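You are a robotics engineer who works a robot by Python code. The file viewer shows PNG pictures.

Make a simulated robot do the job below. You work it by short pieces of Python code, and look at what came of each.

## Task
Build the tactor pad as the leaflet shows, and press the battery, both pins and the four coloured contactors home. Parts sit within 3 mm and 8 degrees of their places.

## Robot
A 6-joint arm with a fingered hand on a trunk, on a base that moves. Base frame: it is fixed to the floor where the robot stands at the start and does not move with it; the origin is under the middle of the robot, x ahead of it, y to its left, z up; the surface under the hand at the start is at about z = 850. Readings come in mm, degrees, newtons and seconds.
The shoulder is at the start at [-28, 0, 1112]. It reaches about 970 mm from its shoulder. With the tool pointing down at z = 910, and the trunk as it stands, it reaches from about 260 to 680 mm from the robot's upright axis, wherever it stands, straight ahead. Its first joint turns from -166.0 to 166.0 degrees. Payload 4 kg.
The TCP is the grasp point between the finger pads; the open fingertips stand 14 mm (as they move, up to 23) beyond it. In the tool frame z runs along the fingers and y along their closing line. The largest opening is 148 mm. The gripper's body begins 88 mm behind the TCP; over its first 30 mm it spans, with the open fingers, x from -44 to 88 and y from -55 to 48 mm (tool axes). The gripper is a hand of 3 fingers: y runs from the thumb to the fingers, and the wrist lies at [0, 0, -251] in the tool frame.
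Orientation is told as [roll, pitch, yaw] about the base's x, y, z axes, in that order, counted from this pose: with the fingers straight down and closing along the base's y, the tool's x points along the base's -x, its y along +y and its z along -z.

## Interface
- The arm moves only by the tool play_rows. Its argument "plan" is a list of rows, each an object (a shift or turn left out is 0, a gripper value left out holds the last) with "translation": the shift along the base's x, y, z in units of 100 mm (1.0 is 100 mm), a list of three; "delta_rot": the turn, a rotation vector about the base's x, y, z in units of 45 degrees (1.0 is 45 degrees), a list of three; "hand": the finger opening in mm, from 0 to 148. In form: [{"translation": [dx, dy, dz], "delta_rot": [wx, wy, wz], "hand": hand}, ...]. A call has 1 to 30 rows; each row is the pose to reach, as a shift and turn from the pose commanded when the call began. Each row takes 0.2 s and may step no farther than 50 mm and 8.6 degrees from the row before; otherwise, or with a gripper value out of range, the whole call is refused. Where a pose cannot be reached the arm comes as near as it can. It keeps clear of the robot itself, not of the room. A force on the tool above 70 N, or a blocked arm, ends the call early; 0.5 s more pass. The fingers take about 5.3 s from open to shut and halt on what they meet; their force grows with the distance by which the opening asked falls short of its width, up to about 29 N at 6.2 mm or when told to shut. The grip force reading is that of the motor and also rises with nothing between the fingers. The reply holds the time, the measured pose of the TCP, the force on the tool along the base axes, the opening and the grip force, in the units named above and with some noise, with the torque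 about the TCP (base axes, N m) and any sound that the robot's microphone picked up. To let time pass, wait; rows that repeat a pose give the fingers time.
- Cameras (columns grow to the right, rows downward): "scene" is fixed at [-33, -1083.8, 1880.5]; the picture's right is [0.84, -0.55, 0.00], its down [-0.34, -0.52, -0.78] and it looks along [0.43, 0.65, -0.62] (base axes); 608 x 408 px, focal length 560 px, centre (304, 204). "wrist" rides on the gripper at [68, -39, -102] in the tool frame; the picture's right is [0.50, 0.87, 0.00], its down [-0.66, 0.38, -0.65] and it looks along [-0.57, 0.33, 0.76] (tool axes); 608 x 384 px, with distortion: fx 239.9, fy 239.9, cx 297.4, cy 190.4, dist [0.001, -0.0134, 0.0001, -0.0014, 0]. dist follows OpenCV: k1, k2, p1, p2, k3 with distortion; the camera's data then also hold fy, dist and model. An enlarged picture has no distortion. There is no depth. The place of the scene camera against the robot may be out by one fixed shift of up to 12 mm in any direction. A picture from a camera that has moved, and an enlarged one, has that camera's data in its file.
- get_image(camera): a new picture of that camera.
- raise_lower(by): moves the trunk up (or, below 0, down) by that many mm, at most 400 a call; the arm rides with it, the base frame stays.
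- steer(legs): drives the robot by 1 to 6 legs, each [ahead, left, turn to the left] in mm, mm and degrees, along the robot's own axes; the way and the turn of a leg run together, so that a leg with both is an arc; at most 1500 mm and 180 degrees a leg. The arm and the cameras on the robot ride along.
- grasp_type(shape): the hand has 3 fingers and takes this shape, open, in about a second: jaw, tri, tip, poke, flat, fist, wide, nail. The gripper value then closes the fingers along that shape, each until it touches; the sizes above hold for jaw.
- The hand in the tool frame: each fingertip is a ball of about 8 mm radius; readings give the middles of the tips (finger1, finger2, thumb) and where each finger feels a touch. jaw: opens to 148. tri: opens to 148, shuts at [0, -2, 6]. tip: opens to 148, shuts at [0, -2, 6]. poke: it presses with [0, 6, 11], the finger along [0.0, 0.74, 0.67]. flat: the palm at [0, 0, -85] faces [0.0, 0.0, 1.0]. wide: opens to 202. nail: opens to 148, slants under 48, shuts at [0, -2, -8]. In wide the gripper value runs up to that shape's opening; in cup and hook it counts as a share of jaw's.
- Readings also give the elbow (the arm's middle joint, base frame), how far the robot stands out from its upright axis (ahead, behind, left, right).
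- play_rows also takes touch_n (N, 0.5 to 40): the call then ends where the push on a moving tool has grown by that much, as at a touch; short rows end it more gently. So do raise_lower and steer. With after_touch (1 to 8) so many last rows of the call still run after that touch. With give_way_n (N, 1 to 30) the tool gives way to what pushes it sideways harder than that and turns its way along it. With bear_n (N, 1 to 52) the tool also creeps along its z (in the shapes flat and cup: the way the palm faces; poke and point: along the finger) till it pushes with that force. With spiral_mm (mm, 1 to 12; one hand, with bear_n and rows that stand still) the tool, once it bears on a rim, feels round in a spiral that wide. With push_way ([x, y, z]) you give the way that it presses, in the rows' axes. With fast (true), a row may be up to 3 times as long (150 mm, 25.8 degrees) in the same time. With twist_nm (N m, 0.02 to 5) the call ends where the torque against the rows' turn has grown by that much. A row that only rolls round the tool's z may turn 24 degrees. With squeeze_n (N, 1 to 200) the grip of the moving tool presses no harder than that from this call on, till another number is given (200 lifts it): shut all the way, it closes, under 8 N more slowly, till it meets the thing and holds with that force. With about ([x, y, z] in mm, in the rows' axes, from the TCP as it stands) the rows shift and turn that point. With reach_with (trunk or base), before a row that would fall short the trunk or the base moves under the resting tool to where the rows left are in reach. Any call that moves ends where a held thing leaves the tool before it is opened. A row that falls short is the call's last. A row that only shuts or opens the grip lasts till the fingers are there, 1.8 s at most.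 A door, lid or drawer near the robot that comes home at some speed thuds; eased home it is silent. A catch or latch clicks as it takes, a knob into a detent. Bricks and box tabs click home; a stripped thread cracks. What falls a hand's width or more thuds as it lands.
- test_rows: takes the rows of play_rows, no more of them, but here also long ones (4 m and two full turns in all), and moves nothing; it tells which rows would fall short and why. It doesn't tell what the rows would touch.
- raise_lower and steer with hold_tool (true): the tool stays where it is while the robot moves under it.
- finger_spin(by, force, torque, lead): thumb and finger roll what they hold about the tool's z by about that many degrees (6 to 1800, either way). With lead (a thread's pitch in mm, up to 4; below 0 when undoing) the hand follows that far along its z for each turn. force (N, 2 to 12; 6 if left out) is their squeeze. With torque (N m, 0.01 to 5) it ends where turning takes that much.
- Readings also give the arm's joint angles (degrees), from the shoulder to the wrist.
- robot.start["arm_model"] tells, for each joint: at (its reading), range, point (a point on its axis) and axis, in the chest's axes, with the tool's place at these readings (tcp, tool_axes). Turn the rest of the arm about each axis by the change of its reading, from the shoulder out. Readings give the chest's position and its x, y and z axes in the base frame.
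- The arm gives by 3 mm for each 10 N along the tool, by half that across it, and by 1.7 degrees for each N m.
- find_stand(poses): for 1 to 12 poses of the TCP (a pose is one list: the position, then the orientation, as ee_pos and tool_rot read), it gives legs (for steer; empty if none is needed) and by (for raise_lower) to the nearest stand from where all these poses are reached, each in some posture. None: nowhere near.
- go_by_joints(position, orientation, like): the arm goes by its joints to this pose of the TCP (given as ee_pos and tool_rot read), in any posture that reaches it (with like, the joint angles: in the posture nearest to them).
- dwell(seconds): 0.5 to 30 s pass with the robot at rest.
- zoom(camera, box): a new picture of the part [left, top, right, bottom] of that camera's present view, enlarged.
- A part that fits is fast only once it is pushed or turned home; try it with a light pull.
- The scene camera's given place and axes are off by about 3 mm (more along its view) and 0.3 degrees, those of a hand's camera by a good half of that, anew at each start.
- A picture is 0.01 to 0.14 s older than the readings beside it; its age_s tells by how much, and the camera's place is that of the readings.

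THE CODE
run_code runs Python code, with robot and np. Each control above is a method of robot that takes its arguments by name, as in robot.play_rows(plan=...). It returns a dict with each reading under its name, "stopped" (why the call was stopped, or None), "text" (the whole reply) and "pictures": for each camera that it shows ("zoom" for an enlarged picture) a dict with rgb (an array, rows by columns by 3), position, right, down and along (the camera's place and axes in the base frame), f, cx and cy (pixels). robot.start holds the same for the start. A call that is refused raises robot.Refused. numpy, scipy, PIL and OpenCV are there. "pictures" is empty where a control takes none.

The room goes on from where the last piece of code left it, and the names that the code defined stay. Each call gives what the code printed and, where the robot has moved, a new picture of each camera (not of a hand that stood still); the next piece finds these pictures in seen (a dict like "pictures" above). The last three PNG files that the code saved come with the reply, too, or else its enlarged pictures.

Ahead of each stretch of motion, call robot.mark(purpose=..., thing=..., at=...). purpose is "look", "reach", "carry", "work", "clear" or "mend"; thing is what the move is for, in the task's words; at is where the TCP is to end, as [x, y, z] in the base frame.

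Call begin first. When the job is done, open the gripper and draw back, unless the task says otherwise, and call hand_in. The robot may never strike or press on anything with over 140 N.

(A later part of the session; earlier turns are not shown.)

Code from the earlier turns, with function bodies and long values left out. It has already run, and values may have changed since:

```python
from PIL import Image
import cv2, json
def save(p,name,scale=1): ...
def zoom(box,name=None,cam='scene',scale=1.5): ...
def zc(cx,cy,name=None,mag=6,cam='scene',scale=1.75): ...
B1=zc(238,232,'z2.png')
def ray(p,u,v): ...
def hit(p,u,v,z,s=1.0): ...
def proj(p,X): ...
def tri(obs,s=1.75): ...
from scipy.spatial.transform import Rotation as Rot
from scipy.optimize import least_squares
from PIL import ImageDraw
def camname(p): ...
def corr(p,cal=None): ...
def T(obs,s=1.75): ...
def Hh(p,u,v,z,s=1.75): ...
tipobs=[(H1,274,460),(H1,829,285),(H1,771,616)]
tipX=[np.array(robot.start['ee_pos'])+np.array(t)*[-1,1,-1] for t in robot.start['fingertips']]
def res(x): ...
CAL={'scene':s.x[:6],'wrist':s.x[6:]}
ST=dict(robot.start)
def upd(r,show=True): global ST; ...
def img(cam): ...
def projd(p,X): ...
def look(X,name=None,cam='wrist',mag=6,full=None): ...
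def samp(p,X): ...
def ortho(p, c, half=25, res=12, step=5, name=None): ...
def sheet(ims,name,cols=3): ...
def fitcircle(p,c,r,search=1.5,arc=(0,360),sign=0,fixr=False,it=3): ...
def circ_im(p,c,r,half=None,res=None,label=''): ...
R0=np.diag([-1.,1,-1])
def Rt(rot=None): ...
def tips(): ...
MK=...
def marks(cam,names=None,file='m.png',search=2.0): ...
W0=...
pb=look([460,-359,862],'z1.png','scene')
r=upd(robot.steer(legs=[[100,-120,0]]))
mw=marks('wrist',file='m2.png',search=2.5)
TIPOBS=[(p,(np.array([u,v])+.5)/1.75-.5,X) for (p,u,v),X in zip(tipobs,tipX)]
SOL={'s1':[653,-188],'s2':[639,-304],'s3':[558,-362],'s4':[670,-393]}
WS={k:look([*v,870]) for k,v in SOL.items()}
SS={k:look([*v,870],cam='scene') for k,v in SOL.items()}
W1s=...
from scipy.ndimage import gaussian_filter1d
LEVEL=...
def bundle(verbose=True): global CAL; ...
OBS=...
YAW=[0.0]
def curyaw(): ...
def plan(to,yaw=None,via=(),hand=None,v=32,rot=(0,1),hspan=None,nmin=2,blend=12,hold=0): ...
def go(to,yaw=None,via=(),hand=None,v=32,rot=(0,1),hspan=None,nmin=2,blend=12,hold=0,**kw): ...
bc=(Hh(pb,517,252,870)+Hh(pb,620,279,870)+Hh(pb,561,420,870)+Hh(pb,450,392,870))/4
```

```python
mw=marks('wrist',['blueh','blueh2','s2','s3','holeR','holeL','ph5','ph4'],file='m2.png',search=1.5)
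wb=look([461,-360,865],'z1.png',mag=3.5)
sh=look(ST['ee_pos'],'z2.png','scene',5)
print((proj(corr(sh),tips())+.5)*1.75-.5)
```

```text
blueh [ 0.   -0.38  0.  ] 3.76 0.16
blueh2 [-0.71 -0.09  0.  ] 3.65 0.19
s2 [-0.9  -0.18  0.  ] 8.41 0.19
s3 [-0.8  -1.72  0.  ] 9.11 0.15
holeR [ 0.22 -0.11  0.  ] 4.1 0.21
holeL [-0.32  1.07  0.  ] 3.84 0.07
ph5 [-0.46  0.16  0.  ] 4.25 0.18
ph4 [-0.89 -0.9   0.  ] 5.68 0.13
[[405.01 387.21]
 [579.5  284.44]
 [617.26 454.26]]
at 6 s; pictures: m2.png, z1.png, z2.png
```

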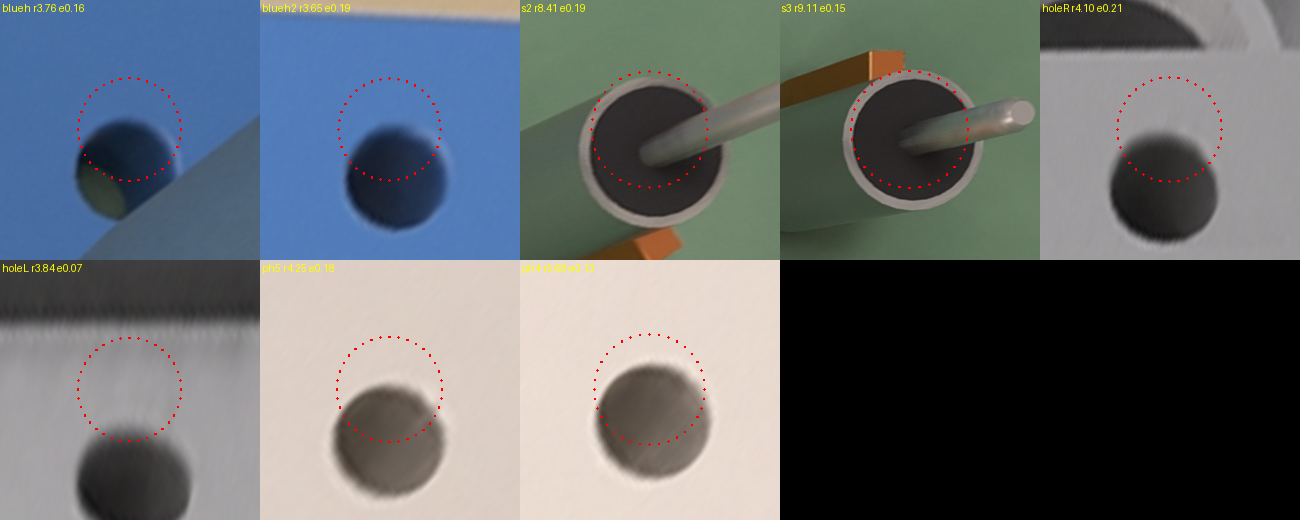

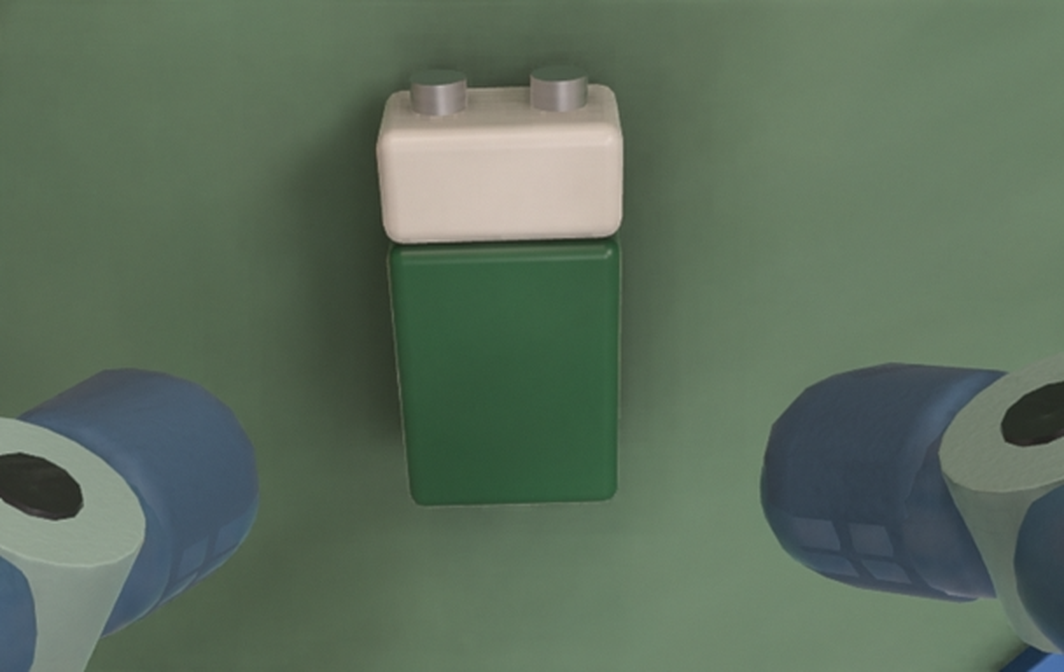

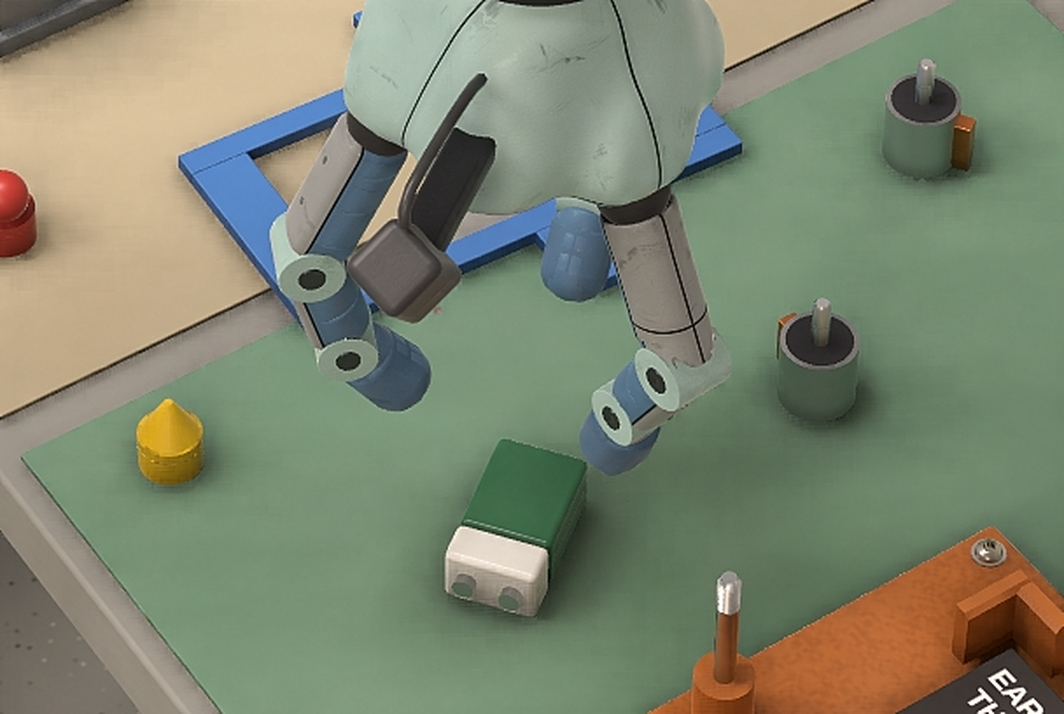

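```python
def coarse(p,c,r,R=6,sign=1):
    res=8;half=R+r+2;I=np.asarray(ortho(p,c,half,res,0)).astype(np.float32).mean(2);I=cv2.GaussianBlur(I,(0,0),2)
    gy,gx=np.gradient(I);m=np.hypot(gx,gy)+0.6;gx/=m;gy/=m
    k=int((r+1.5)*res);yy,xx=np.mgrid[-k:k+1,-k:k+1];rr=np.hypot(xx,yy)+1e-6;w=np.exp(-((rr-r*res)/2.5)**2)
    S=sign*(cv2.filter2D(gx,-1,(w*xx/rr).astype(np.float32))+cv2.filter2D(gy,-1,(w*yy/rr).astype(np.float32)))/w.sum()
    n=I.shape[0];Y,X=np.mgrid[:n,:n];S[np.hypot(X-n/2,Y-n/2)>R*res]=-9
    j,i=np.unravel_index(S.argmax(),S.shape)
    return np.array([c[0]+(i+.5)/res-half,c[1]-(j+.5)/res+half,c[2]]),float(S.max())
def marks(cam,names=None,file='m.png',R=6,quiet=False):
    full=img(cam);ims=[];out={}
    for k in names or MK:
        X,r=MK[k];p=look(X,None,cam,6,full)
        if p is None: continue
        c,sc=coarse(p,X,r,R)
        if sc<0.45: continue
        try: c,rr,e=fitcircle(p,c,r,0.8,sign=1)
        except Exception as ex: continue
        if abs(rr-r)>0.35+0.03*r or e>0.12: continue
        out[k]=(k,p,proj(corr(p),c));ims.append(circ_im(p,c,rr,label='%s r%.2f e%.2f s%.2f'%(k,rr,e,sc)))
        if not quiet: print(k,c-X,round(rr,2),round(e,2),round(sc,2))
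    if ims and file: sheet(ims,file,5)
    return out
for k,r_ in dict(holeL=4.26,holeR=4.26,ph0=4.45,ph5=4.45,blueh=3.63,blueh2=3.63,blackh=3.55,blackh2=3.55).items(): MK[k][1]=r_
mw=marks('wrist',file='m2.png',R=8)
p=img('wrist');print(p['position'],np.array(ST['ee_pos'])+Rt()@[67.8,-40.6,-101.8])
OBS+=[o+('w2',) for k,o in mw.items()];bundle()
```

```text
holeL [-0.03 -5.89  0.  ] 4.22 0.08 0.94
blueh [-0.37 -3.37  0.  ] 3.62 0.07 0.86
holeR [-0.24 -4.79  0.  ] 4.23 0.08 0.94
ph3 [-0.65 -4.39  0.  ] 5.84 0.06 0.95
ph4 [-0.56 -4.16  0.  ] 5.84 0.06 0.95
ph5 [-0.54 -4.02  0.  ] 4.44 0.08 0.95
blueh2 [-0.26 -3.61  0.  ] 3.6 0.06 0.94
s1 [-0.27 -3.36  0.  ] 9.54 0.05 0.72
s2 [-0.09 -3.31  0.  ] 9.49 0.05 0.84
s3 [-0.21 -3.26  0.  ] 9.46 0.03 0.86
[ 404.1 -403.9 1025.8] [ 403.33 -404.91 1025.09]
cal [ 0.29 -1.44 -2.59 -0.18 -0.32 -0.08  2.96  2.36 -2.43  0.04  0.01  0.1 ] sd [1.64 1.23 2.24 0.04 0.06 0.03 1.24 0.9  1.71 0.04 0.04 0.03] rms 0.73
outliers []
blackh [551.18  19.   874.58] [0.68 1.65 1.37]
blackh2 [548.04 -88.67 874.57] [0.65 1.66 1.37]
blueh [ 539.62 -285.64  857.61] [0.61 1.69 1.38]
blueh2 [ 544.2  -177.99  857.6 ] [0.63 1.68 1.37]
holeL [456.19  73.43 882.94] [0.7  1.67 1.36]
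holeR [ 457.86 -102.06  882.93] [0.65 1.69 1.36]
nut1 [568.4   78.32 866.57] [0.71 1.64 1.38]
nut2 [604.03 165.02 866.55] [0.76 1.63 1.38]
ph0 [644.76  75.11 867.57] [0.71 1.62 1.39]
ph1 [646.34  41.26 867.58] [0.7  1.63 1.39]
ph2 [647.91   5.36 867.58] [0.68 1.63 1.39]
ph3 [649.54 -30.51 867.58] [0.67 1.63 1.39]
ph4 [651.15 -66.38 867.58] [0.65 1.63 1.39]
ph5 [ 652.69 -100.26  867.59] [0.65 1.64 1.39]
s1 [ 654.65 -188.85  874.8 ] [0.63 1.65 1.39]
s2 [ 643.5  -302.58  874.81] [0.61 1.67 1.39]
s3 [ 561.82 -362.04  874.82] [0.61 1.7  1.39]
s4 [ 674.81 -393.7   874.83] [0.61 1.68 1.4 ]
{'w0': array([ 0.04, -0.03,  0.07,  0.01,  0.01,  0.02]), 'w1': array([-0.1 ,  0.05, -0.29, -0.02, -0.16, -0.05]), 'w2': array([ 0.06, -0.01,  0.11,  0.01,  0.03,  0.02])}
at 6 s; pictures: m2.png
```

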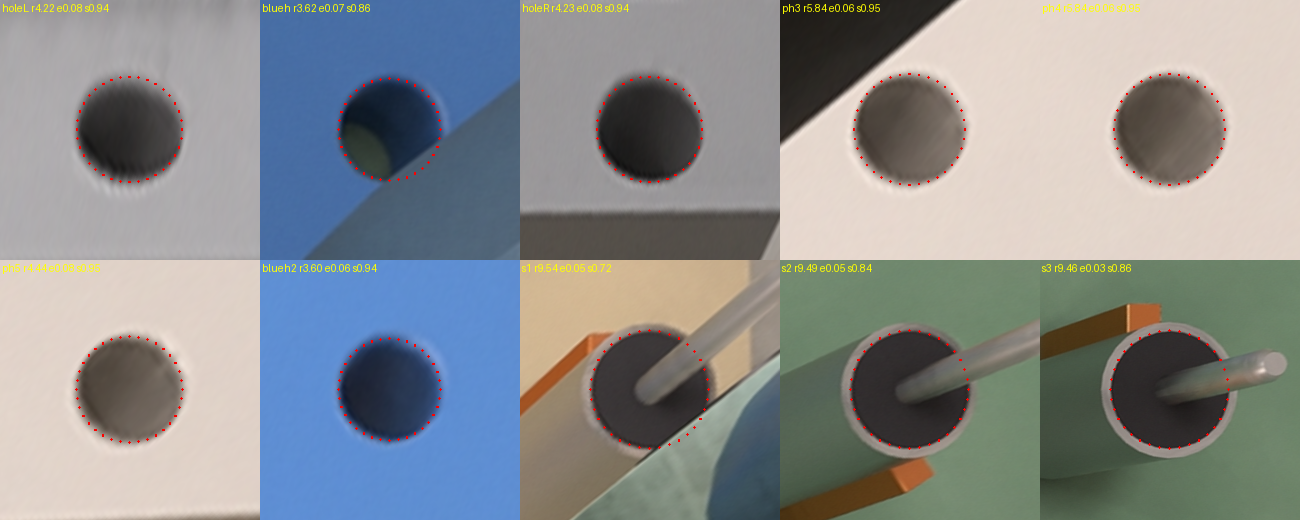

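```python
def draw_balls(p,name,cal=None,s=1.75,R=8,TP=None):
    q=corr(p,cal);im=Image.fromarray(np.asarray(p['rgb'])).resize((int(608*s),int(p['rgb'].shape[0]*s)),Image.LANCZOS);d=ImageDraw.Draw(im)
    for X in (tips() if TP is None else TP):
        v=X-q['position'];D=np.linalg.norm(v);v/=D;a=np.cross(v,[0,0,1]);a/=np.linalg.norm(a);b=np.cross(v,a)
        t=np.radians(np.arange(0,360,6));C=X-v*R*R/D+R*np.sqrt(1-R*R/D/D)*(np.outer(np.cos(t),a)+np.outer(np.sin(t),b))
        for u,w in (proj(q,C)+.5)*s-.5: d.ellipse([u-1,w-1,u+1,w+1],fill=(255,0,0))
    im.save(name)
wf=zc(297,170,None,3,'wrist');FV=[(wf,dict(ST))]
draw_balls(wf,'z1.png',{'wrist':np.zeros(6)});draw_balls(sh,'z2.png')
print(Rt().T@(wf['position']-ST['ee_pos']),Rt().T@wf['right'],Rt().T@wf['down'],Rt().T@wf['along'])
w=robot.start['pictures']['wrist'];print(R0.T@(w['position']-robot.start['ee_pos']),[ (R0.T@w[a]).tolist() for a in('right','down','along')])
r=robot.get_image(camera='wrist');print(r['text'],r.keys())
```

```text
[  66.94  -39.66 -102.51] [0.5  0.87 0.  ] [-0.65  0.38 -0.65] [-0.57  0.33  0.76]
[  67.8  -40.6 -101.8] [[0.5004, 0.8658, 0.0008], [-0.6551, 0.3792, -0.6535], [-0.5661, 0.3265, 0.7569]]
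taken dict_keys(['stopped', 'text', 'taken', 'pictures'])
at 6 s; pictures: z1.png, z2.png
```

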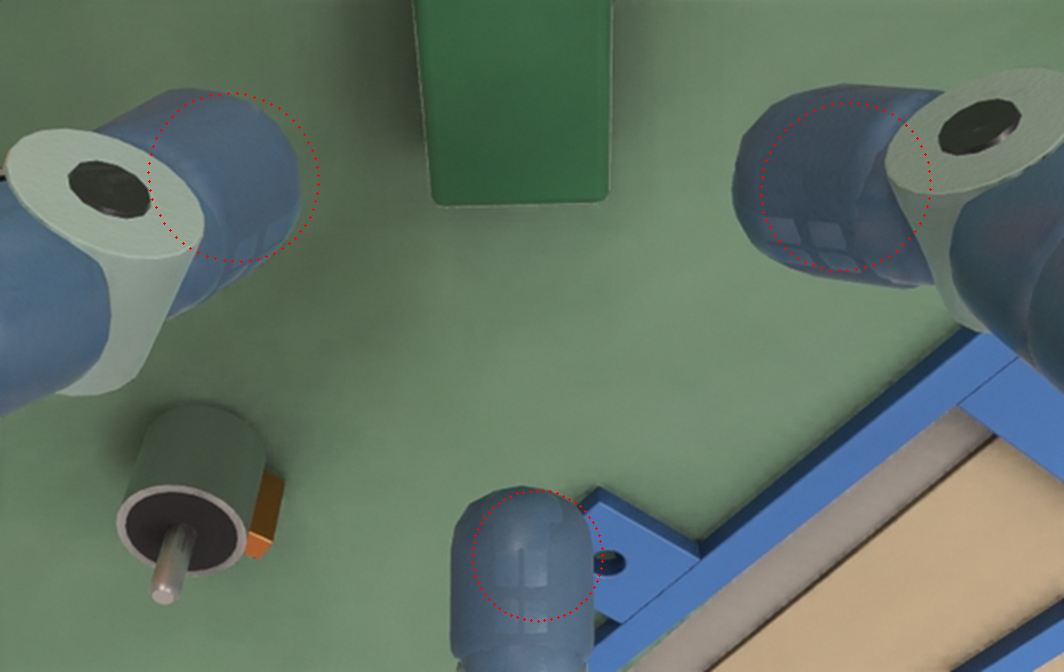

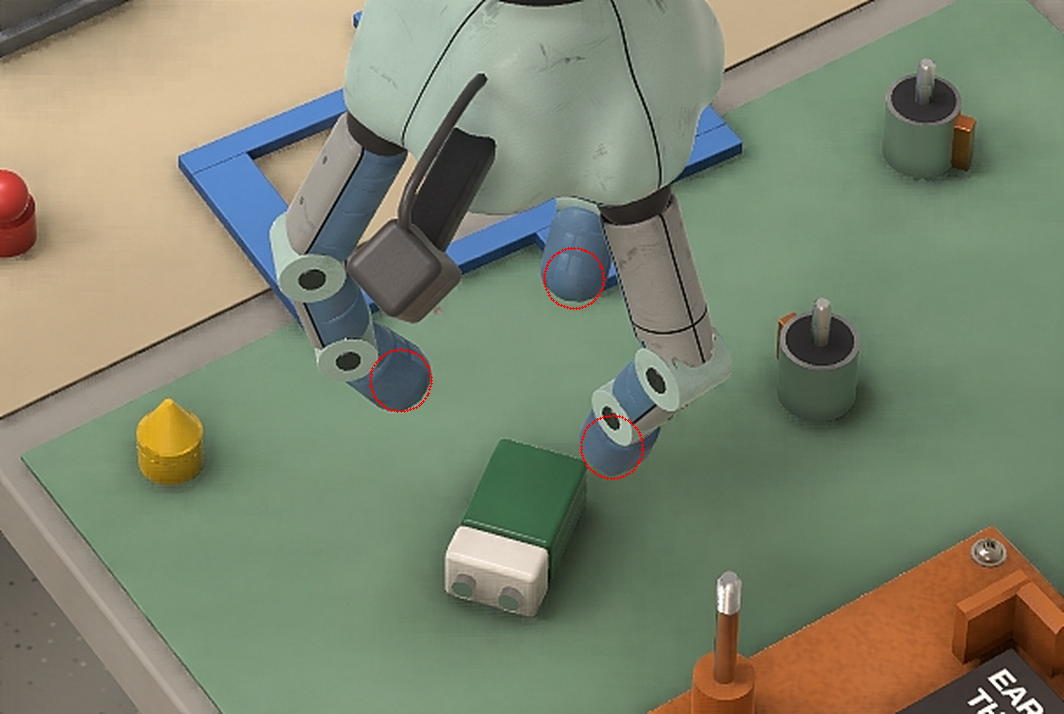

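```python
w=robot.start['pictures']['wrist'];MT=R0.T@(w['position']-robot.start['ee_pos']);MR=R0.T@np.stack([w['right'],w['down'],w['along']],1)
def pose_of(p):
    R=Rot.from_matrix(np.stack([p['right'],p['down'],p['along']],1)@MR.T).as_matrix()
    return p['position']-R@MT,R
def sync(show=True):
    global ST
    t,R=pose_of(img('wrist'));ST=dict(ST);ST['ee_pos']=t.tolist();ST['tool_rot']=Rot.from_matrix(R@R0.T).as_euler('xyz',degrees=True).tolist()
    if show: print('pose',t,np.array(ST['tool_rot']))
    return t
for i in range(3): sync()
draw_balls(wf,'z1.png');draw_balls(sh,'z2.png')
```

```text
pose [ 467.59 -357.01  923.92] [0.13 0.14 5.3 ]
pose [ 467.59 -357.01  923.92] [0.13 0.14 5.3 ]
pose [ 467.59 -357.01  923.92] [0.13 0.14 5.3 ]
at 6 s; pictures: z1.png, z2.png
```

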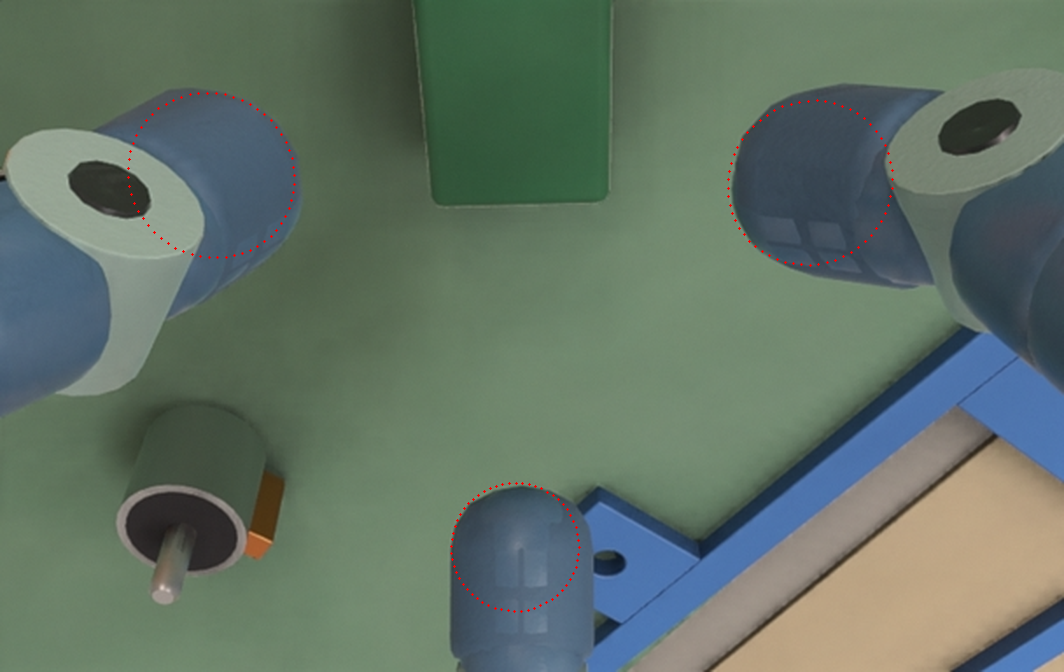

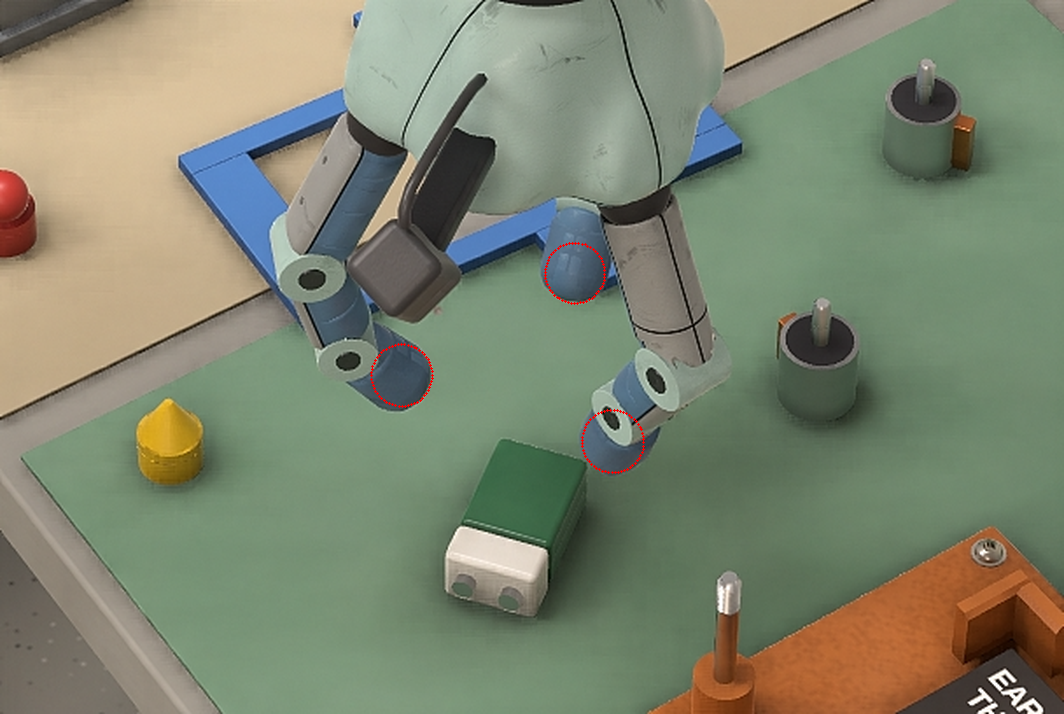

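```python
a=T([(wb,558,73),(pb,470,430)]);b=T([(wb,438,77),(pb,524,445)]);print(a,b)
def ortho_r(p,c,ang,half=(30,20),res=12,step=5):
    # plan view in axes turned by ang about c
    hx,hy=half;xs=(np.arange(int(2*hx*res))+.5)/res-hx;ys=hy-(np.arange(int(2*hy*res))+.5)/res
    A,B=np.meshgrid(xs,ys);ca,sa=np.cos(np.radians(ang)),np.sin(np.radians(ang))
    G=np.stack([c[0]+A*ca-B*sa,c[1]+A*sa+B*ca,np.full(A.shape,c[2])],-1)
    im=Image.fromarray(np.clip(samp(p,G),0,255).astype(np.uint8));d=ImageDraw.Draw(im,'RGBA')
    if step:
        for x in np.arange(-(hx//step)*step,hx,step):
            u=(x+hx)*res;d.line([u,0,u,im.height],fill=(0,255,255,150 if x==0 else 60));d.text((u+1,1),'%g'%x,fill=(255,255,0,255))
        for y in np.arange(-(hy//step)*step,hy,step):
            v=(hy-y)*res;d.line([0,v,im.width,v],fill=(0,255,255,150 if y==0 else 60));d.text((1,v+1),'%g'%y,fill=(255,255,0,255))
    return im
sheet([ortho_r(P,[461.5,-361.5,z],35.5,(32,20),10) for z in (868,866) for P in (wb,pb)],'z1.png',2)
sheet([ortho_r(P,[410,-15.5,z],0.55,(22,32),10) for z in (869.5,) for P in (W0['hold'],W1s['hold'],B1)],'z2.png',3)
```

```text
(array([ 436.47, -372.98,  863.28]), [0.09, 0.09]) (array([ 444.09, -383.12,  863.37]), [0.1, 0.1])
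at 6 s; pictures: z1.png, z2.png
```

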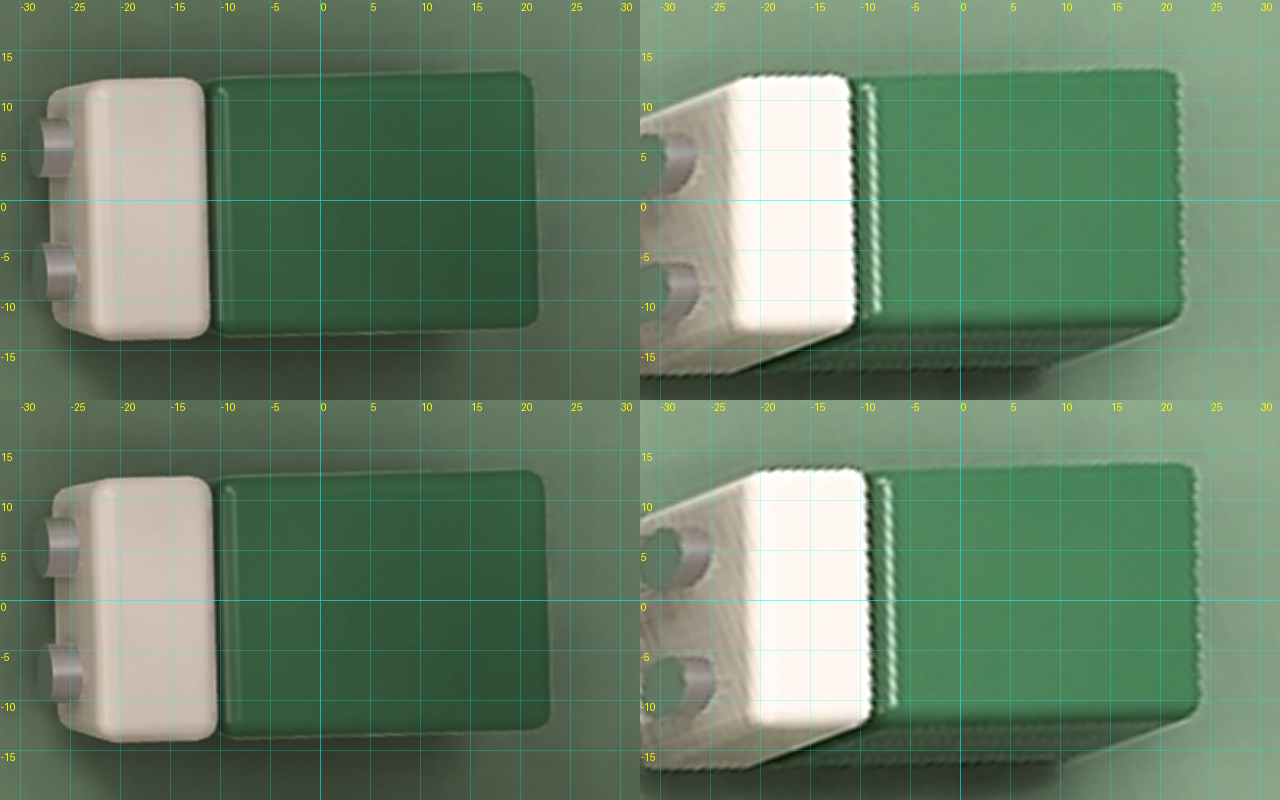

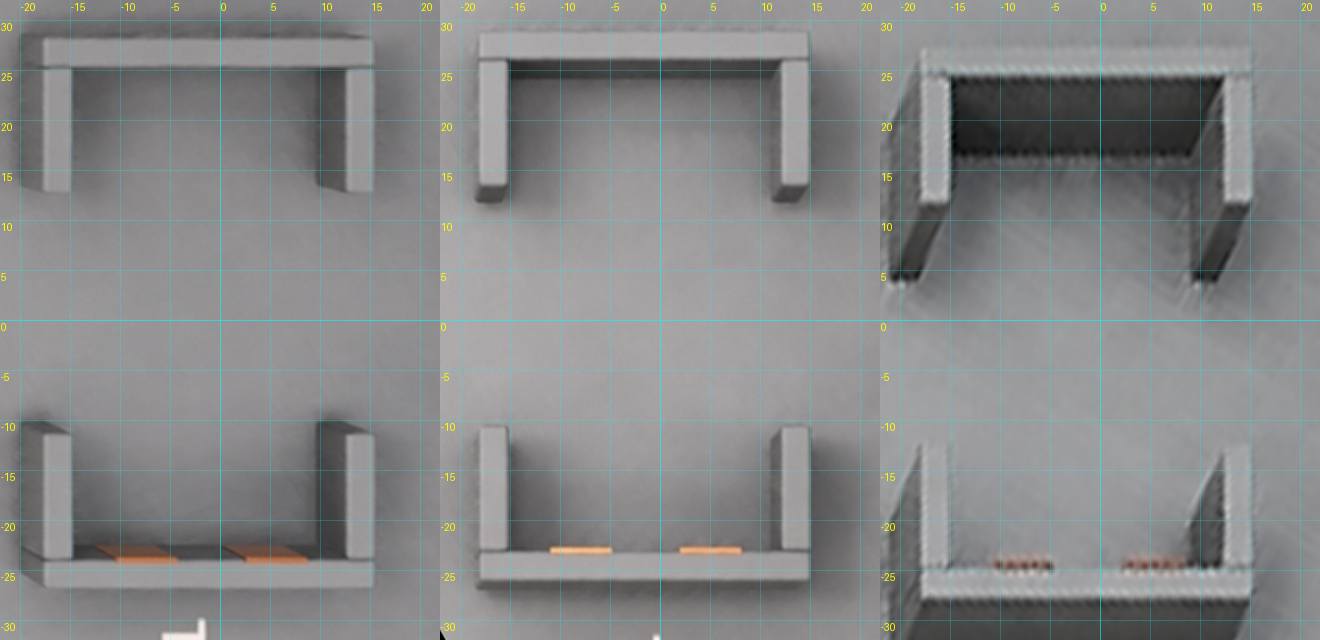

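```python
def dirv(a): return np.array([np.cos(np.radians(a)),np.sin(np.radians(a)),0])
def grip(w=0,n=2,**kw):
    r=upd(robot.play_rows(plan=[{'hand':float(w)}]*n,**kw))
    if r['stopped']: print('STOPPED',r['stopped'])
    return r
g=np.array([461.5,-361.5,872.0])+4.9*dirv(37.1)+0.0*dirv(127)
robot.mark(purpose='reach',thing='battery',at=g.tolist())
go(g,7.1,hand=42,v=16,hold=1);sync()
wb2=zc(297,165,'z1.png',3,'wrist');look(g,'z2.png','scene')
```

```text
time: 7.1 | ee_pos: [463.5, -358.7, 871.2] | tool_rot: [0.0, -0.1, 7.1] | force: [-0.4, 0.9, 0.6] | ft_torque: [-0.01, 0.01, -0.02] | grip_width: 41.4 | finger_force: 0.0 | fingertips: [[24.9, 13.8, 6.1], [-25.5, 13.6, 6.3], [-0.4, -28.5, 6.1]] | joints allow a turn about the tool's z of: [300.0, -30.0]
pose [ 464.23 -356.73  871.3 ] [ 0.1  -0.11  7.09]
at 7 s; pictures: scene, wrist, z1.png, z2.png
```

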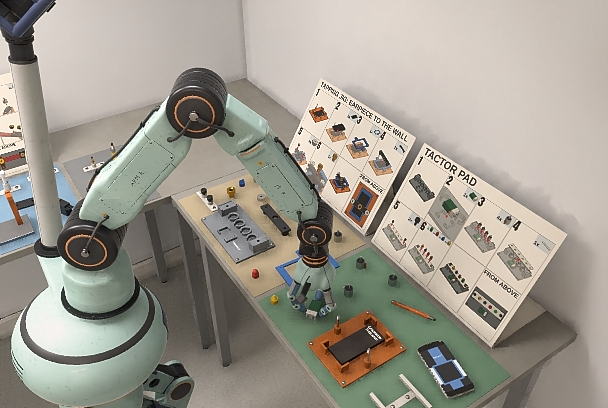

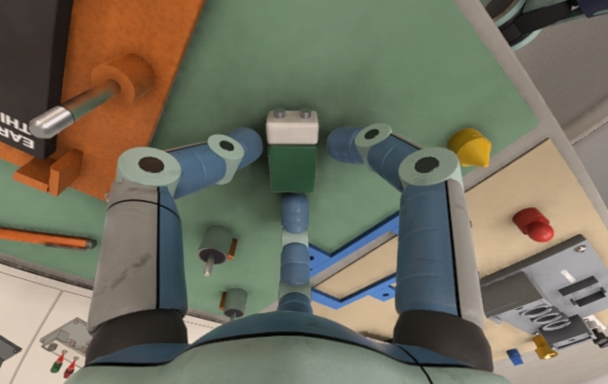

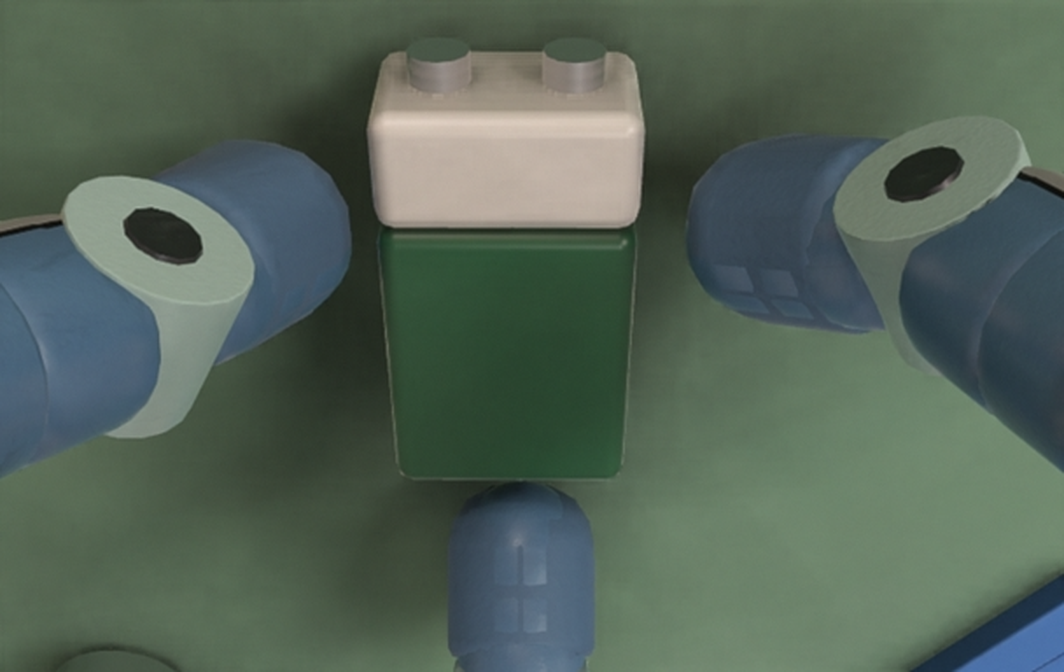

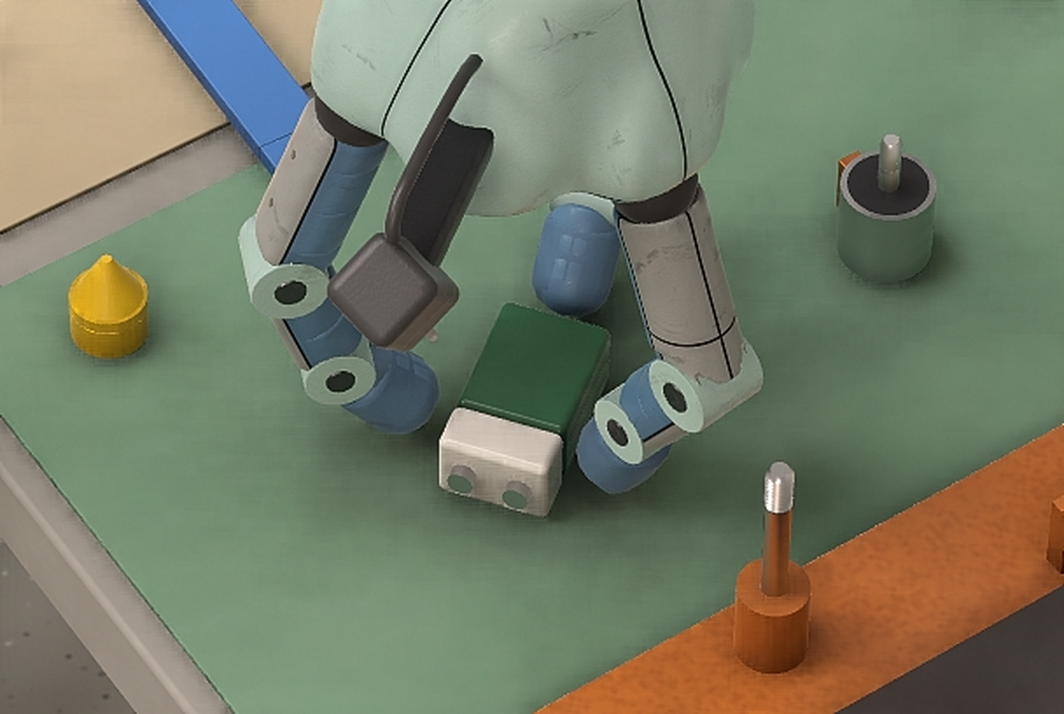

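```python
print(ST['chest position'],ST['robot x, y, heading'],ST['joint angles'])
for i in range(3):
    r=upd(robot.dwell(seconds=0.5),False);print(r['time'],r['ee_pos'],r['tool_rot'],r['chest position'],r['robot x, y, heading'],r['joint angles']);sync()
```

```text
[42.6, -122.8, 1116.5] [100.0, -121.7, -0.2] [31.3, 27.8, 0.0, 113.8, 8.4, 31.5, -135.6]
7.6 [463.6, -358.7, 871.3] [0.0, -0.2, 7.1] [42.6, -122.8, 1116.5] [100.0, -121.7, -0.2] [31.3, 27.8, 0.0, 113.8, 8.4, 31.5, -135.5]
pose [ 464.28 -356.78  871.41] [ 0.08 -0.13  7.08]
8.1 [463.6, -358.7, 871.3] [0.0, -0.2, 7.1] [42.6, -122.8, 1116.5] [100.0, -121.7, -0.2] [31.3, 27.8, 0.0, 113.8, 8.4, 31.5, -135.5]
pose [ 464.29 -356.79  871.5 ] [ 0.07 -0.13  7.08]
8.6 [463.6, -358.7, 871.3] [0.0, -0.2, 7.1] [42.6, -122.8, 1116.5] [100.0, -121.7, -0.2] [31.3, 27.8, 0.0, 113.8, 8.4, 31.5, -135.5]
pose [ 464.28 -356.79  871.4 ] [ 0.08 -0.12  7.08]
at 9 s; pictures: scene, wrist
```

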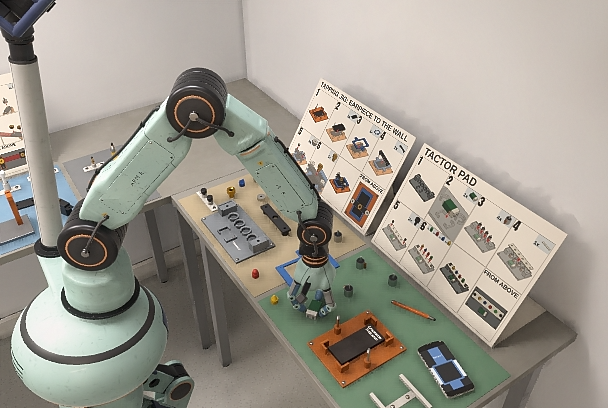

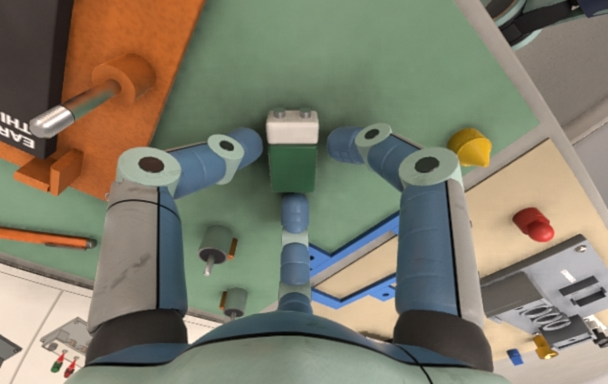

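```python
mw=marks('wrist',file='m2.png',R=8)
OBS+=[o+('w3',) for k,o in mw.items()]
EE={'w0':([338.5,71.3,1126.7],[0,0,0]),'w1':([436.9,-51.5,1126.6],[0,-.1,-.2]),'w2':([466.7,-357.9,923.2],[.2,.2,5.3]),'w3':([463.6,-358.7,871.3],[0,-.17,7.1])}
def px(u,v): return (np.array([u,v])+.5)/1.75-.5
MK['t1']=[a[0],3];MK['t2']=[b[0],3]
OBS+=[('t1',wb,px(558,73),'w2'),('t2',wb,px(438,77),'w2'),('t1',pb,px(470,430),'s'),('t2',pb,px(524,445),'s'),('t1',wb2,px(575,50),'w3'),('t2',wb2,px(437,50),'w3')]
import inspect
VS=np.array([1.5,1.5,1.5,.2,.2,.2])
def bundle(verbose=True):
    global CAL,VW
    names=sorted({o[0] for o in OBS});views=sorted({o[3] for o in OBS if o[3]!='s'})
    n=len(names)
    P0=np.array([o[1]['position'] for o in OBS]);RR=np.array([np.stack([corr(o[1],{'scene':np.zeros(6),'wrist':np.zeros(6)})[a] for a in('right','down','along')],1) for o in OBS])
    F=np.array([o[1]['f'] for o in OBS]);UV=np.array([np.array(o[2])-[o[1]['cx'],o[1]['cy']] for o in OBS])
    ki=np.array([names.index(o[0]) for o in OBS]);vi=np.array([views.index(o[3]) if o[3]!='s' else len(views) for o in OBS])
    def res(x):
        X=x[12:12+3*n].reshape(n,3);V=x[12+3*n:].reshape(-1,6);out=[]
        C=np.vstack([x[6:12]+V,x[:6]])[vi]
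        Y=np.einsum('nji,nj->ni',RR,X[ki]-P0)-C[:,:3];Y=Rot.from_rotvec(np.radians(C[:,3:])).inv().apply(Y)
        out.append(((F[:,None]*Y[:,:2]/Y[:,2:]-UV)/np.hypot(0.15,0.03*F/Y[:,2])[:,None]).ravel())
        for p,uv,Xt in TIPOBS: out.append((proj(corr(p,{'scene':x[:6]}),Xt)-uv)/[2.5,4])
        for g in LEVEL:
            z=np.array([X[names.index(k),2] for k in g if k in names])
            if len(z)>1: out.append((z-z.mean())/0.05)
        out.append(x[:12]/np.array([7,7,7,.3,.3,.3,1.5,1.5,2,.18,.18,.18]))
        out.append((V/VS).ravel())
        out.append(((X-np.array([MK[k][0] for k in names]))/30).ravel())
        return np.concatenate(out)
    x0=np.concatenate([CAL['scene'],CAL['wrist']]+[MK[k][0] for k in names]+[np.zeros(6*len(views))])
    s=least_squares(res,x0,loss='soft_l1',f_scale=2,x_scale='jac');sd=np.sqrt(np.diag(np.linalg.inv(s.jac.T@s.jac)))
    CAL={'scene':s.x[:6],'wrist':s.x[6:12]};VW=dict(zip(views,s.x[12+3*n:].reshape(-1,6)))
    for i,k in enumerate(names): MK[k][0]=s.x[12+3*i:15+3*i]
    print('cal',s.x[:12],'sd',sd[:12],'rms',np.sqrt(np.mean(s.fun**2)).round(2))
    e=np.linalg.norm(s.fun[:2*len(OBS)].reshape(-1,2),axis=1);print('outliers',[(o[0],o[3],round(x,1)) for o,x in zip(OBS,e) if x>3])
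    if verbose:
        for i,k in enumerate(names): print(k,MK[k][0],sd[12+3*i:15+3*i])
def report():
    for v in VW:
        p=[o[1] for o in OBS if o[3]==v][0];q=corr(p,{'wrist':CAL['wrist']+VW[v]});R=Rt(EE[v][1])
        dR=lambda q:Rot.from_matrix(R.T@np.stack([q['right'],q['down'],q['along']],1)@MR.T).as_rotvec(degrees=True)
        print(v,'fit-given',VW[v],'| fit in ee',R.T@(q['position']-EE[v][0]),dR(q),'| given in ee',R.T@(p['position']-EE[v][0]),dR(p))
bundle();report()
```

```text
blueh [-2.06  0.03  0.  ] 3.56 0.03 0.52
blueh2 [-1.72 -0.75  0.  ] 3.55 0.07 0.92
s2 [-3.86 -0.09  0.  ] 9.44 0.06 0.86
s3 [-2.88  0.7   0.  ] 9.42 0.03 0.87
cal [-0.79 -0.39 -2.98 -0.14 -0.28 -0.07  1.97  1.97 -2.5   0.01 -0.03  0.07] sd [2.71 1.29 3.69 0.04 0.1  0.08 1.34 1.11 1.91 0.09 0.11 0.11] rms 0.51
outliers []
blackh [551.31  18.72 874.77] [1.19 1.91 1.83]
blackh2 [548.08 -88.99 874.76] [1.19 1.83 1.83]
blueh [ 539.61 -285.97  857.73] [1.29 1.81 1.86]
blueh2 [ 544.27 -178.31  857.72] [1.22 1.8  1.86]
holeL [456.29  73.2  883.16] [1.03 1.95 1.81]
holeR [ 457.93 -102.38  883.06] [1.04 1.81 1.81]
nut1 [568.52  78.02 866.84] [1.24 1.98 1.85]
nut2 [604.22 164.72 866.83] [1.36 2.1  1.85]
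ph0 [644.92  74.79 867.83] [1.4  2.   1.85]
ph1 [646.48  40.93 867.84] [1.39 1.96 1.85]
ph2 [648.03   5.02 867.84] [1.39 1.93 1.85]
ph3 [649.61 -30.84 867.85] [1.39 1.9  1.85]
ph4 [651.2  -66.73 867.84] [1.4  1.88 1.85]
ph5 [ 652.71 -100.62  867.85] [1.41 1.86 1.85]
s1 [ 654.66 -189.2   874.96] [1.44 1.84 1.84]
s2 [ 643.37 -302.89  874.96] [1.5  1.86 1.84]
s3 [ 561.7  -362.31  874.98] [1.41 1.85 1.84]
s4 [ 674.69 -394.04  874.99] [1.64 1.93 1.84]
t1 [ 436.44 -372.99  862.97] [1.26 1.84 1.85]
t2 [ 444.08 -383.24  863.19] [1.28 1.84 1.85]
w0 fit-given [ 1.16  0.27  0.2   0.01 -0.01  0.07] | fit in ee [  69.2   -37.8  -105.01] [-0.04  0.04  0.13] | given in ee [  67.8  -40.6 -101.8] [0. 0. 0.]
w1 fit-given [ 0.55  0.21 -0.58 -0.04 -0.12  0.01] | fit in ee [  67.84  -38.34 -105.08] [-0.05  0.12  0.1 ] | given in ee [  66.28  -40.33 -101.32] [-0.09  0.18 -0.06]
w2 fit-given [ 0.68  0.13  0.24 -0.01  0.1   0.07] | fit in ee [  68.17  -37.31 -105.59] [-0.05  0.01  0.06] | given in ee [  66.94  -39.66 -102.51] [ 0.07 -0.06  0.  ]
w3 fit-given [-0.66  1.11 -1.14  0.05  0.01 -0.06] | fit in ee [  67.51  -37.8  -106.67] [-0.04  0.09  0.04] | given in ee [  66.82  -38.9  -101.9 ] [-0.08  0.05  0.02]
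at 9 s; pictures: m2.png
```

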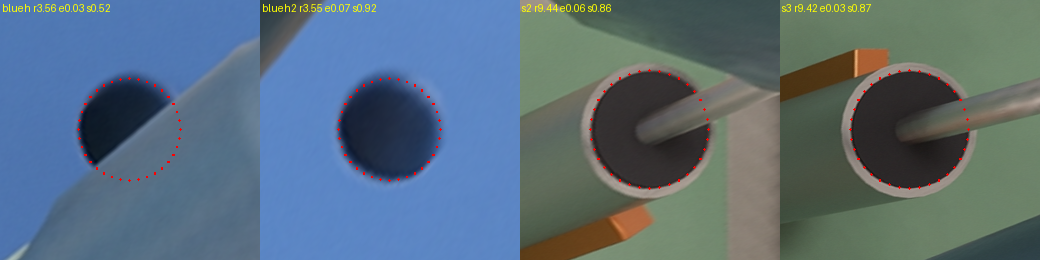

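```python
MT=np.array([68,-39.26,-102.]);MR=Rot.from_matrix(MR).as_matrix()
def repose(p,ee):
    q=dict(p);R=Rt(ee[1]);q['given']=p.get('given',{k:p[k] for k in('position','right','down','along')})
    q['position']=np.array(ee[0])+R@MT;q['right'],q['down'],q['along']=(R@MR).T;q['ee']=ee;return q
OBSg=list(OBS);VS=np.array([.1,.1,.1,.03,.03,.03])
print('given');bundle(False);print(VW)
OBS=[(k,p if v=='s' else repose(p,EE[v]),uv,v) for k,p,uv,v in OBSg]
print('ee');bundle(True);print(VW)
```

```text
given
cal [ 1.07 -0.72 -5.79 -0.19 -0.33 -0.04  0.77  1.56 -4.99  0.05  0.05  0.1 ] sd [1.48 1.15 2.28 0.03 0.05 0.03 1.18 0.89 1.82 0.04 0.04 0.04] rms 1.05
outliers [('s3', 'w2', np.float64(3.5)), ('blueh2', 'w3', np.float64(3.4))]
{'w0': array([0.09, 0.02, 0.07, 0.02, 0.04, 0.04]), 'w1': array([-0.06, -0.04, -0.08, -0.03, -0.13, -0.02]), 'w2': array([ 0.36, -0.18,  0.49,  0.04,  0.08,  0.05]), 'w3': array([-0.82,  0.25, -0.48, -0.03, -0.03, -0.09])}
ee
cal [-2.   -0.27 -6.73 -0.18 -0.21  0.04  1.19  1.66 -2.55  0.05 -0.04  0.21] sd [1.4  1.13 2.08 0.03 0.05 0.03 1.12 0.88 1.62 0.04 0.04 0.03] rms 0.85
outliers [('s3', 'w2', np.float64(3.3)), ('blueh2', 'w3', np.float64(3.2))]
blackh [551.42  18.43 873.53] [0.76 1.46 1.33]
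blackh2 [547.98 -89.47 873.51] [0.74 1.47 1.33]
blueh [ 539.2  -286.88  856.28] [0.72 1.49 1.33]
blueh2 [ 544.04 -178.99  856.34] [0.73 1.48 1.33]
holeL [456.27  73.13 882.11] [0.78 1.48 1.32]
holeR [ 457.59 -102.71  881.95] [0.74 1.49 1.32]
nut1 [568.82  77.85 865.54] [0.78 1.45 1.33]
nut2 [604.78 164.72 865.51] [0.81 1.44 1.34]
ph0 [645.46  74.52 866.41] [0.78 1.43 1.34]
ph1 [646.95  40.57 866.42] [0.77 1.43 1.34]
ph2 [648.43   4.57 866.41] [0.76 1.43 1.34]
ph3 [649.93 -31.38 866.42] [0.75 1.44 1.34]
ph4 [651.46 -67.35 866.41] [0.74 1.44 1.34]
ph5 [ 652.93 -101.33  866.42] [0.74 1.44 1.34]
s1 [ 654.72 -190.15  873.52] [0.73 1.45 1.34]
s2 [ 643.19 -304.11  873.54] [0.72 1.47 1.34]
s3 [ 561.18 -363.49  873.54] [0.72 1.5  1.34]
s4 [ 674.41 -395.56  873.55] [0.72 1.48 1.35]
t1 [ 435.5  -374.01  861.79] [0.72 1.54 1.33]
t2 [ 443.13 -384.29  861.98] [0.72 1.54 1.33]
{'w0': array([ 0.36, -0.02, -0.09,  0.01,  0.03,  0.04]), 'w1': array([-0.28, -0.04,  0.68,  0.01, -0.02,  0.01]), 'w2': array([ 0.2 , -0.11,  0.03,  0.  ,  0.01, -0.01]), 'w3': array([-0.23,  0.28, -0.2 , -0.03, -0.01, -0.02])}
at 9 s; pictures: none, as the robot has not moved
```

```python
VS=np.array([.6,.6,.6,.04,.04,.04]);bundle(False);print(VW)
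VID=['w3'];NV=[3]
def corr(p,cal=None):
    c=np.array((cal or CAL)[camname(p)],float)
    if cal is None and p.get('view') in VW: c=c+VW[p['view']]
    R=np.stack([p['right'],p['down'],p['along']],1).astype(float)
    U,_,Vt=np.linalg.svd(R);R=U@Vt
    R2=R@Rot.from_rotvec(np.radians(c[3:])).as_matrix()
    q=dict(p);q['position']=np.array(p['position'])+R@c[:3];q['right'],q['down'],q['along']=R2.T
    return q
def tag(p,v=None):
    if camname(p)=='scene': return p
    v=v or VID[0];q=repose(p,EE[v]);q['view']=v;return q
def upd(r,show=True):
    global ST
    if 'ee_pos' in r:
        ST=r;NV[0]+=1;VID[0]='w%d'%NV[0];EE[VID[0]]=(r['ee_pos'],r['tool_rot'])
    if show:
        skip=('joint','elbow','trunk travel','stands out','chest','robot x','shape')
        print(' | '.join(l for l in r['text'].split('\n') if not l.startswith(skip)))
    return r
def img(cam): return tag(robot.get_image(camera=cam)['pictures'][cam])
def zoom(box,name=None,cam='scene',scale=1.5):
    r=robot.zoom(camera=cam,box=[float(b) for b in box]); p=tag(r['pictures']['zoom'])
    if name: save(p,name,scale)
    return p
W0={k:tag(p,'w0') for k,p in W0.items() if p};W1s={k:tag(p,'w1') for k,p in W1s.items() if p};WS={k:tag(p,'w1') for k,p in WS.items()}
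d=(-1.0*dirv(127)/100).tolist()
upd(robot.play_rows(plan=[{'translation':d,'hand':0}]*3,squeeze_n=12))
wb3=zc(297,165,'z1.png',3,'wrist')
```

```text
cal [-1.93 -0.3  -5.45 -0.16 -0.22 -0.01  1.46  2.18 -1.96  0.05 -0.04  0.18] sd [2.   1.2  2.56 0.03 0.07 0.06 1.18 0.96 1.66 0.04 0.06 0.06] rms 0.53
outliers []
{'w0': array([ 0.78, -0.3 , -0.14, -0.01, -0.01,  0.03]), 'w1': array([-0.37,  0.03,  0.47,  0.02,  0.  ,  0.02]), 'w2': array([ 0.25, -0.04,  0.  , -0.03, -0.  , -0.02]), 'w3': array([-0.35,  0.68, -0.5 ,  0.02,  0.01, -0.02])}
time: 10.1 | ee_pos: [464.8, -360.4, 871.2] | tool_rot: [0.0, -0.2, 7.1] | force: [-0.2, 0.0, -0.3] | mean force: [-0.52, -0.12, 0.13] | ft_torque: [-0.01, 0.02, 0.0] | grip_width: 28.5 | finger_force: 12.6 | fingertips: [[18.2, 11.1, 5.8], [-17.4, 9.9, 5.5], [0.2, -20.7, 4.1]] | touch: [[16.4, 6.1, 6.4], [-13.0, 6.0, 5.4], [2.4, -16.2, 4.6]]
at 10 s; pictures: scene, wrist, z1.png
```

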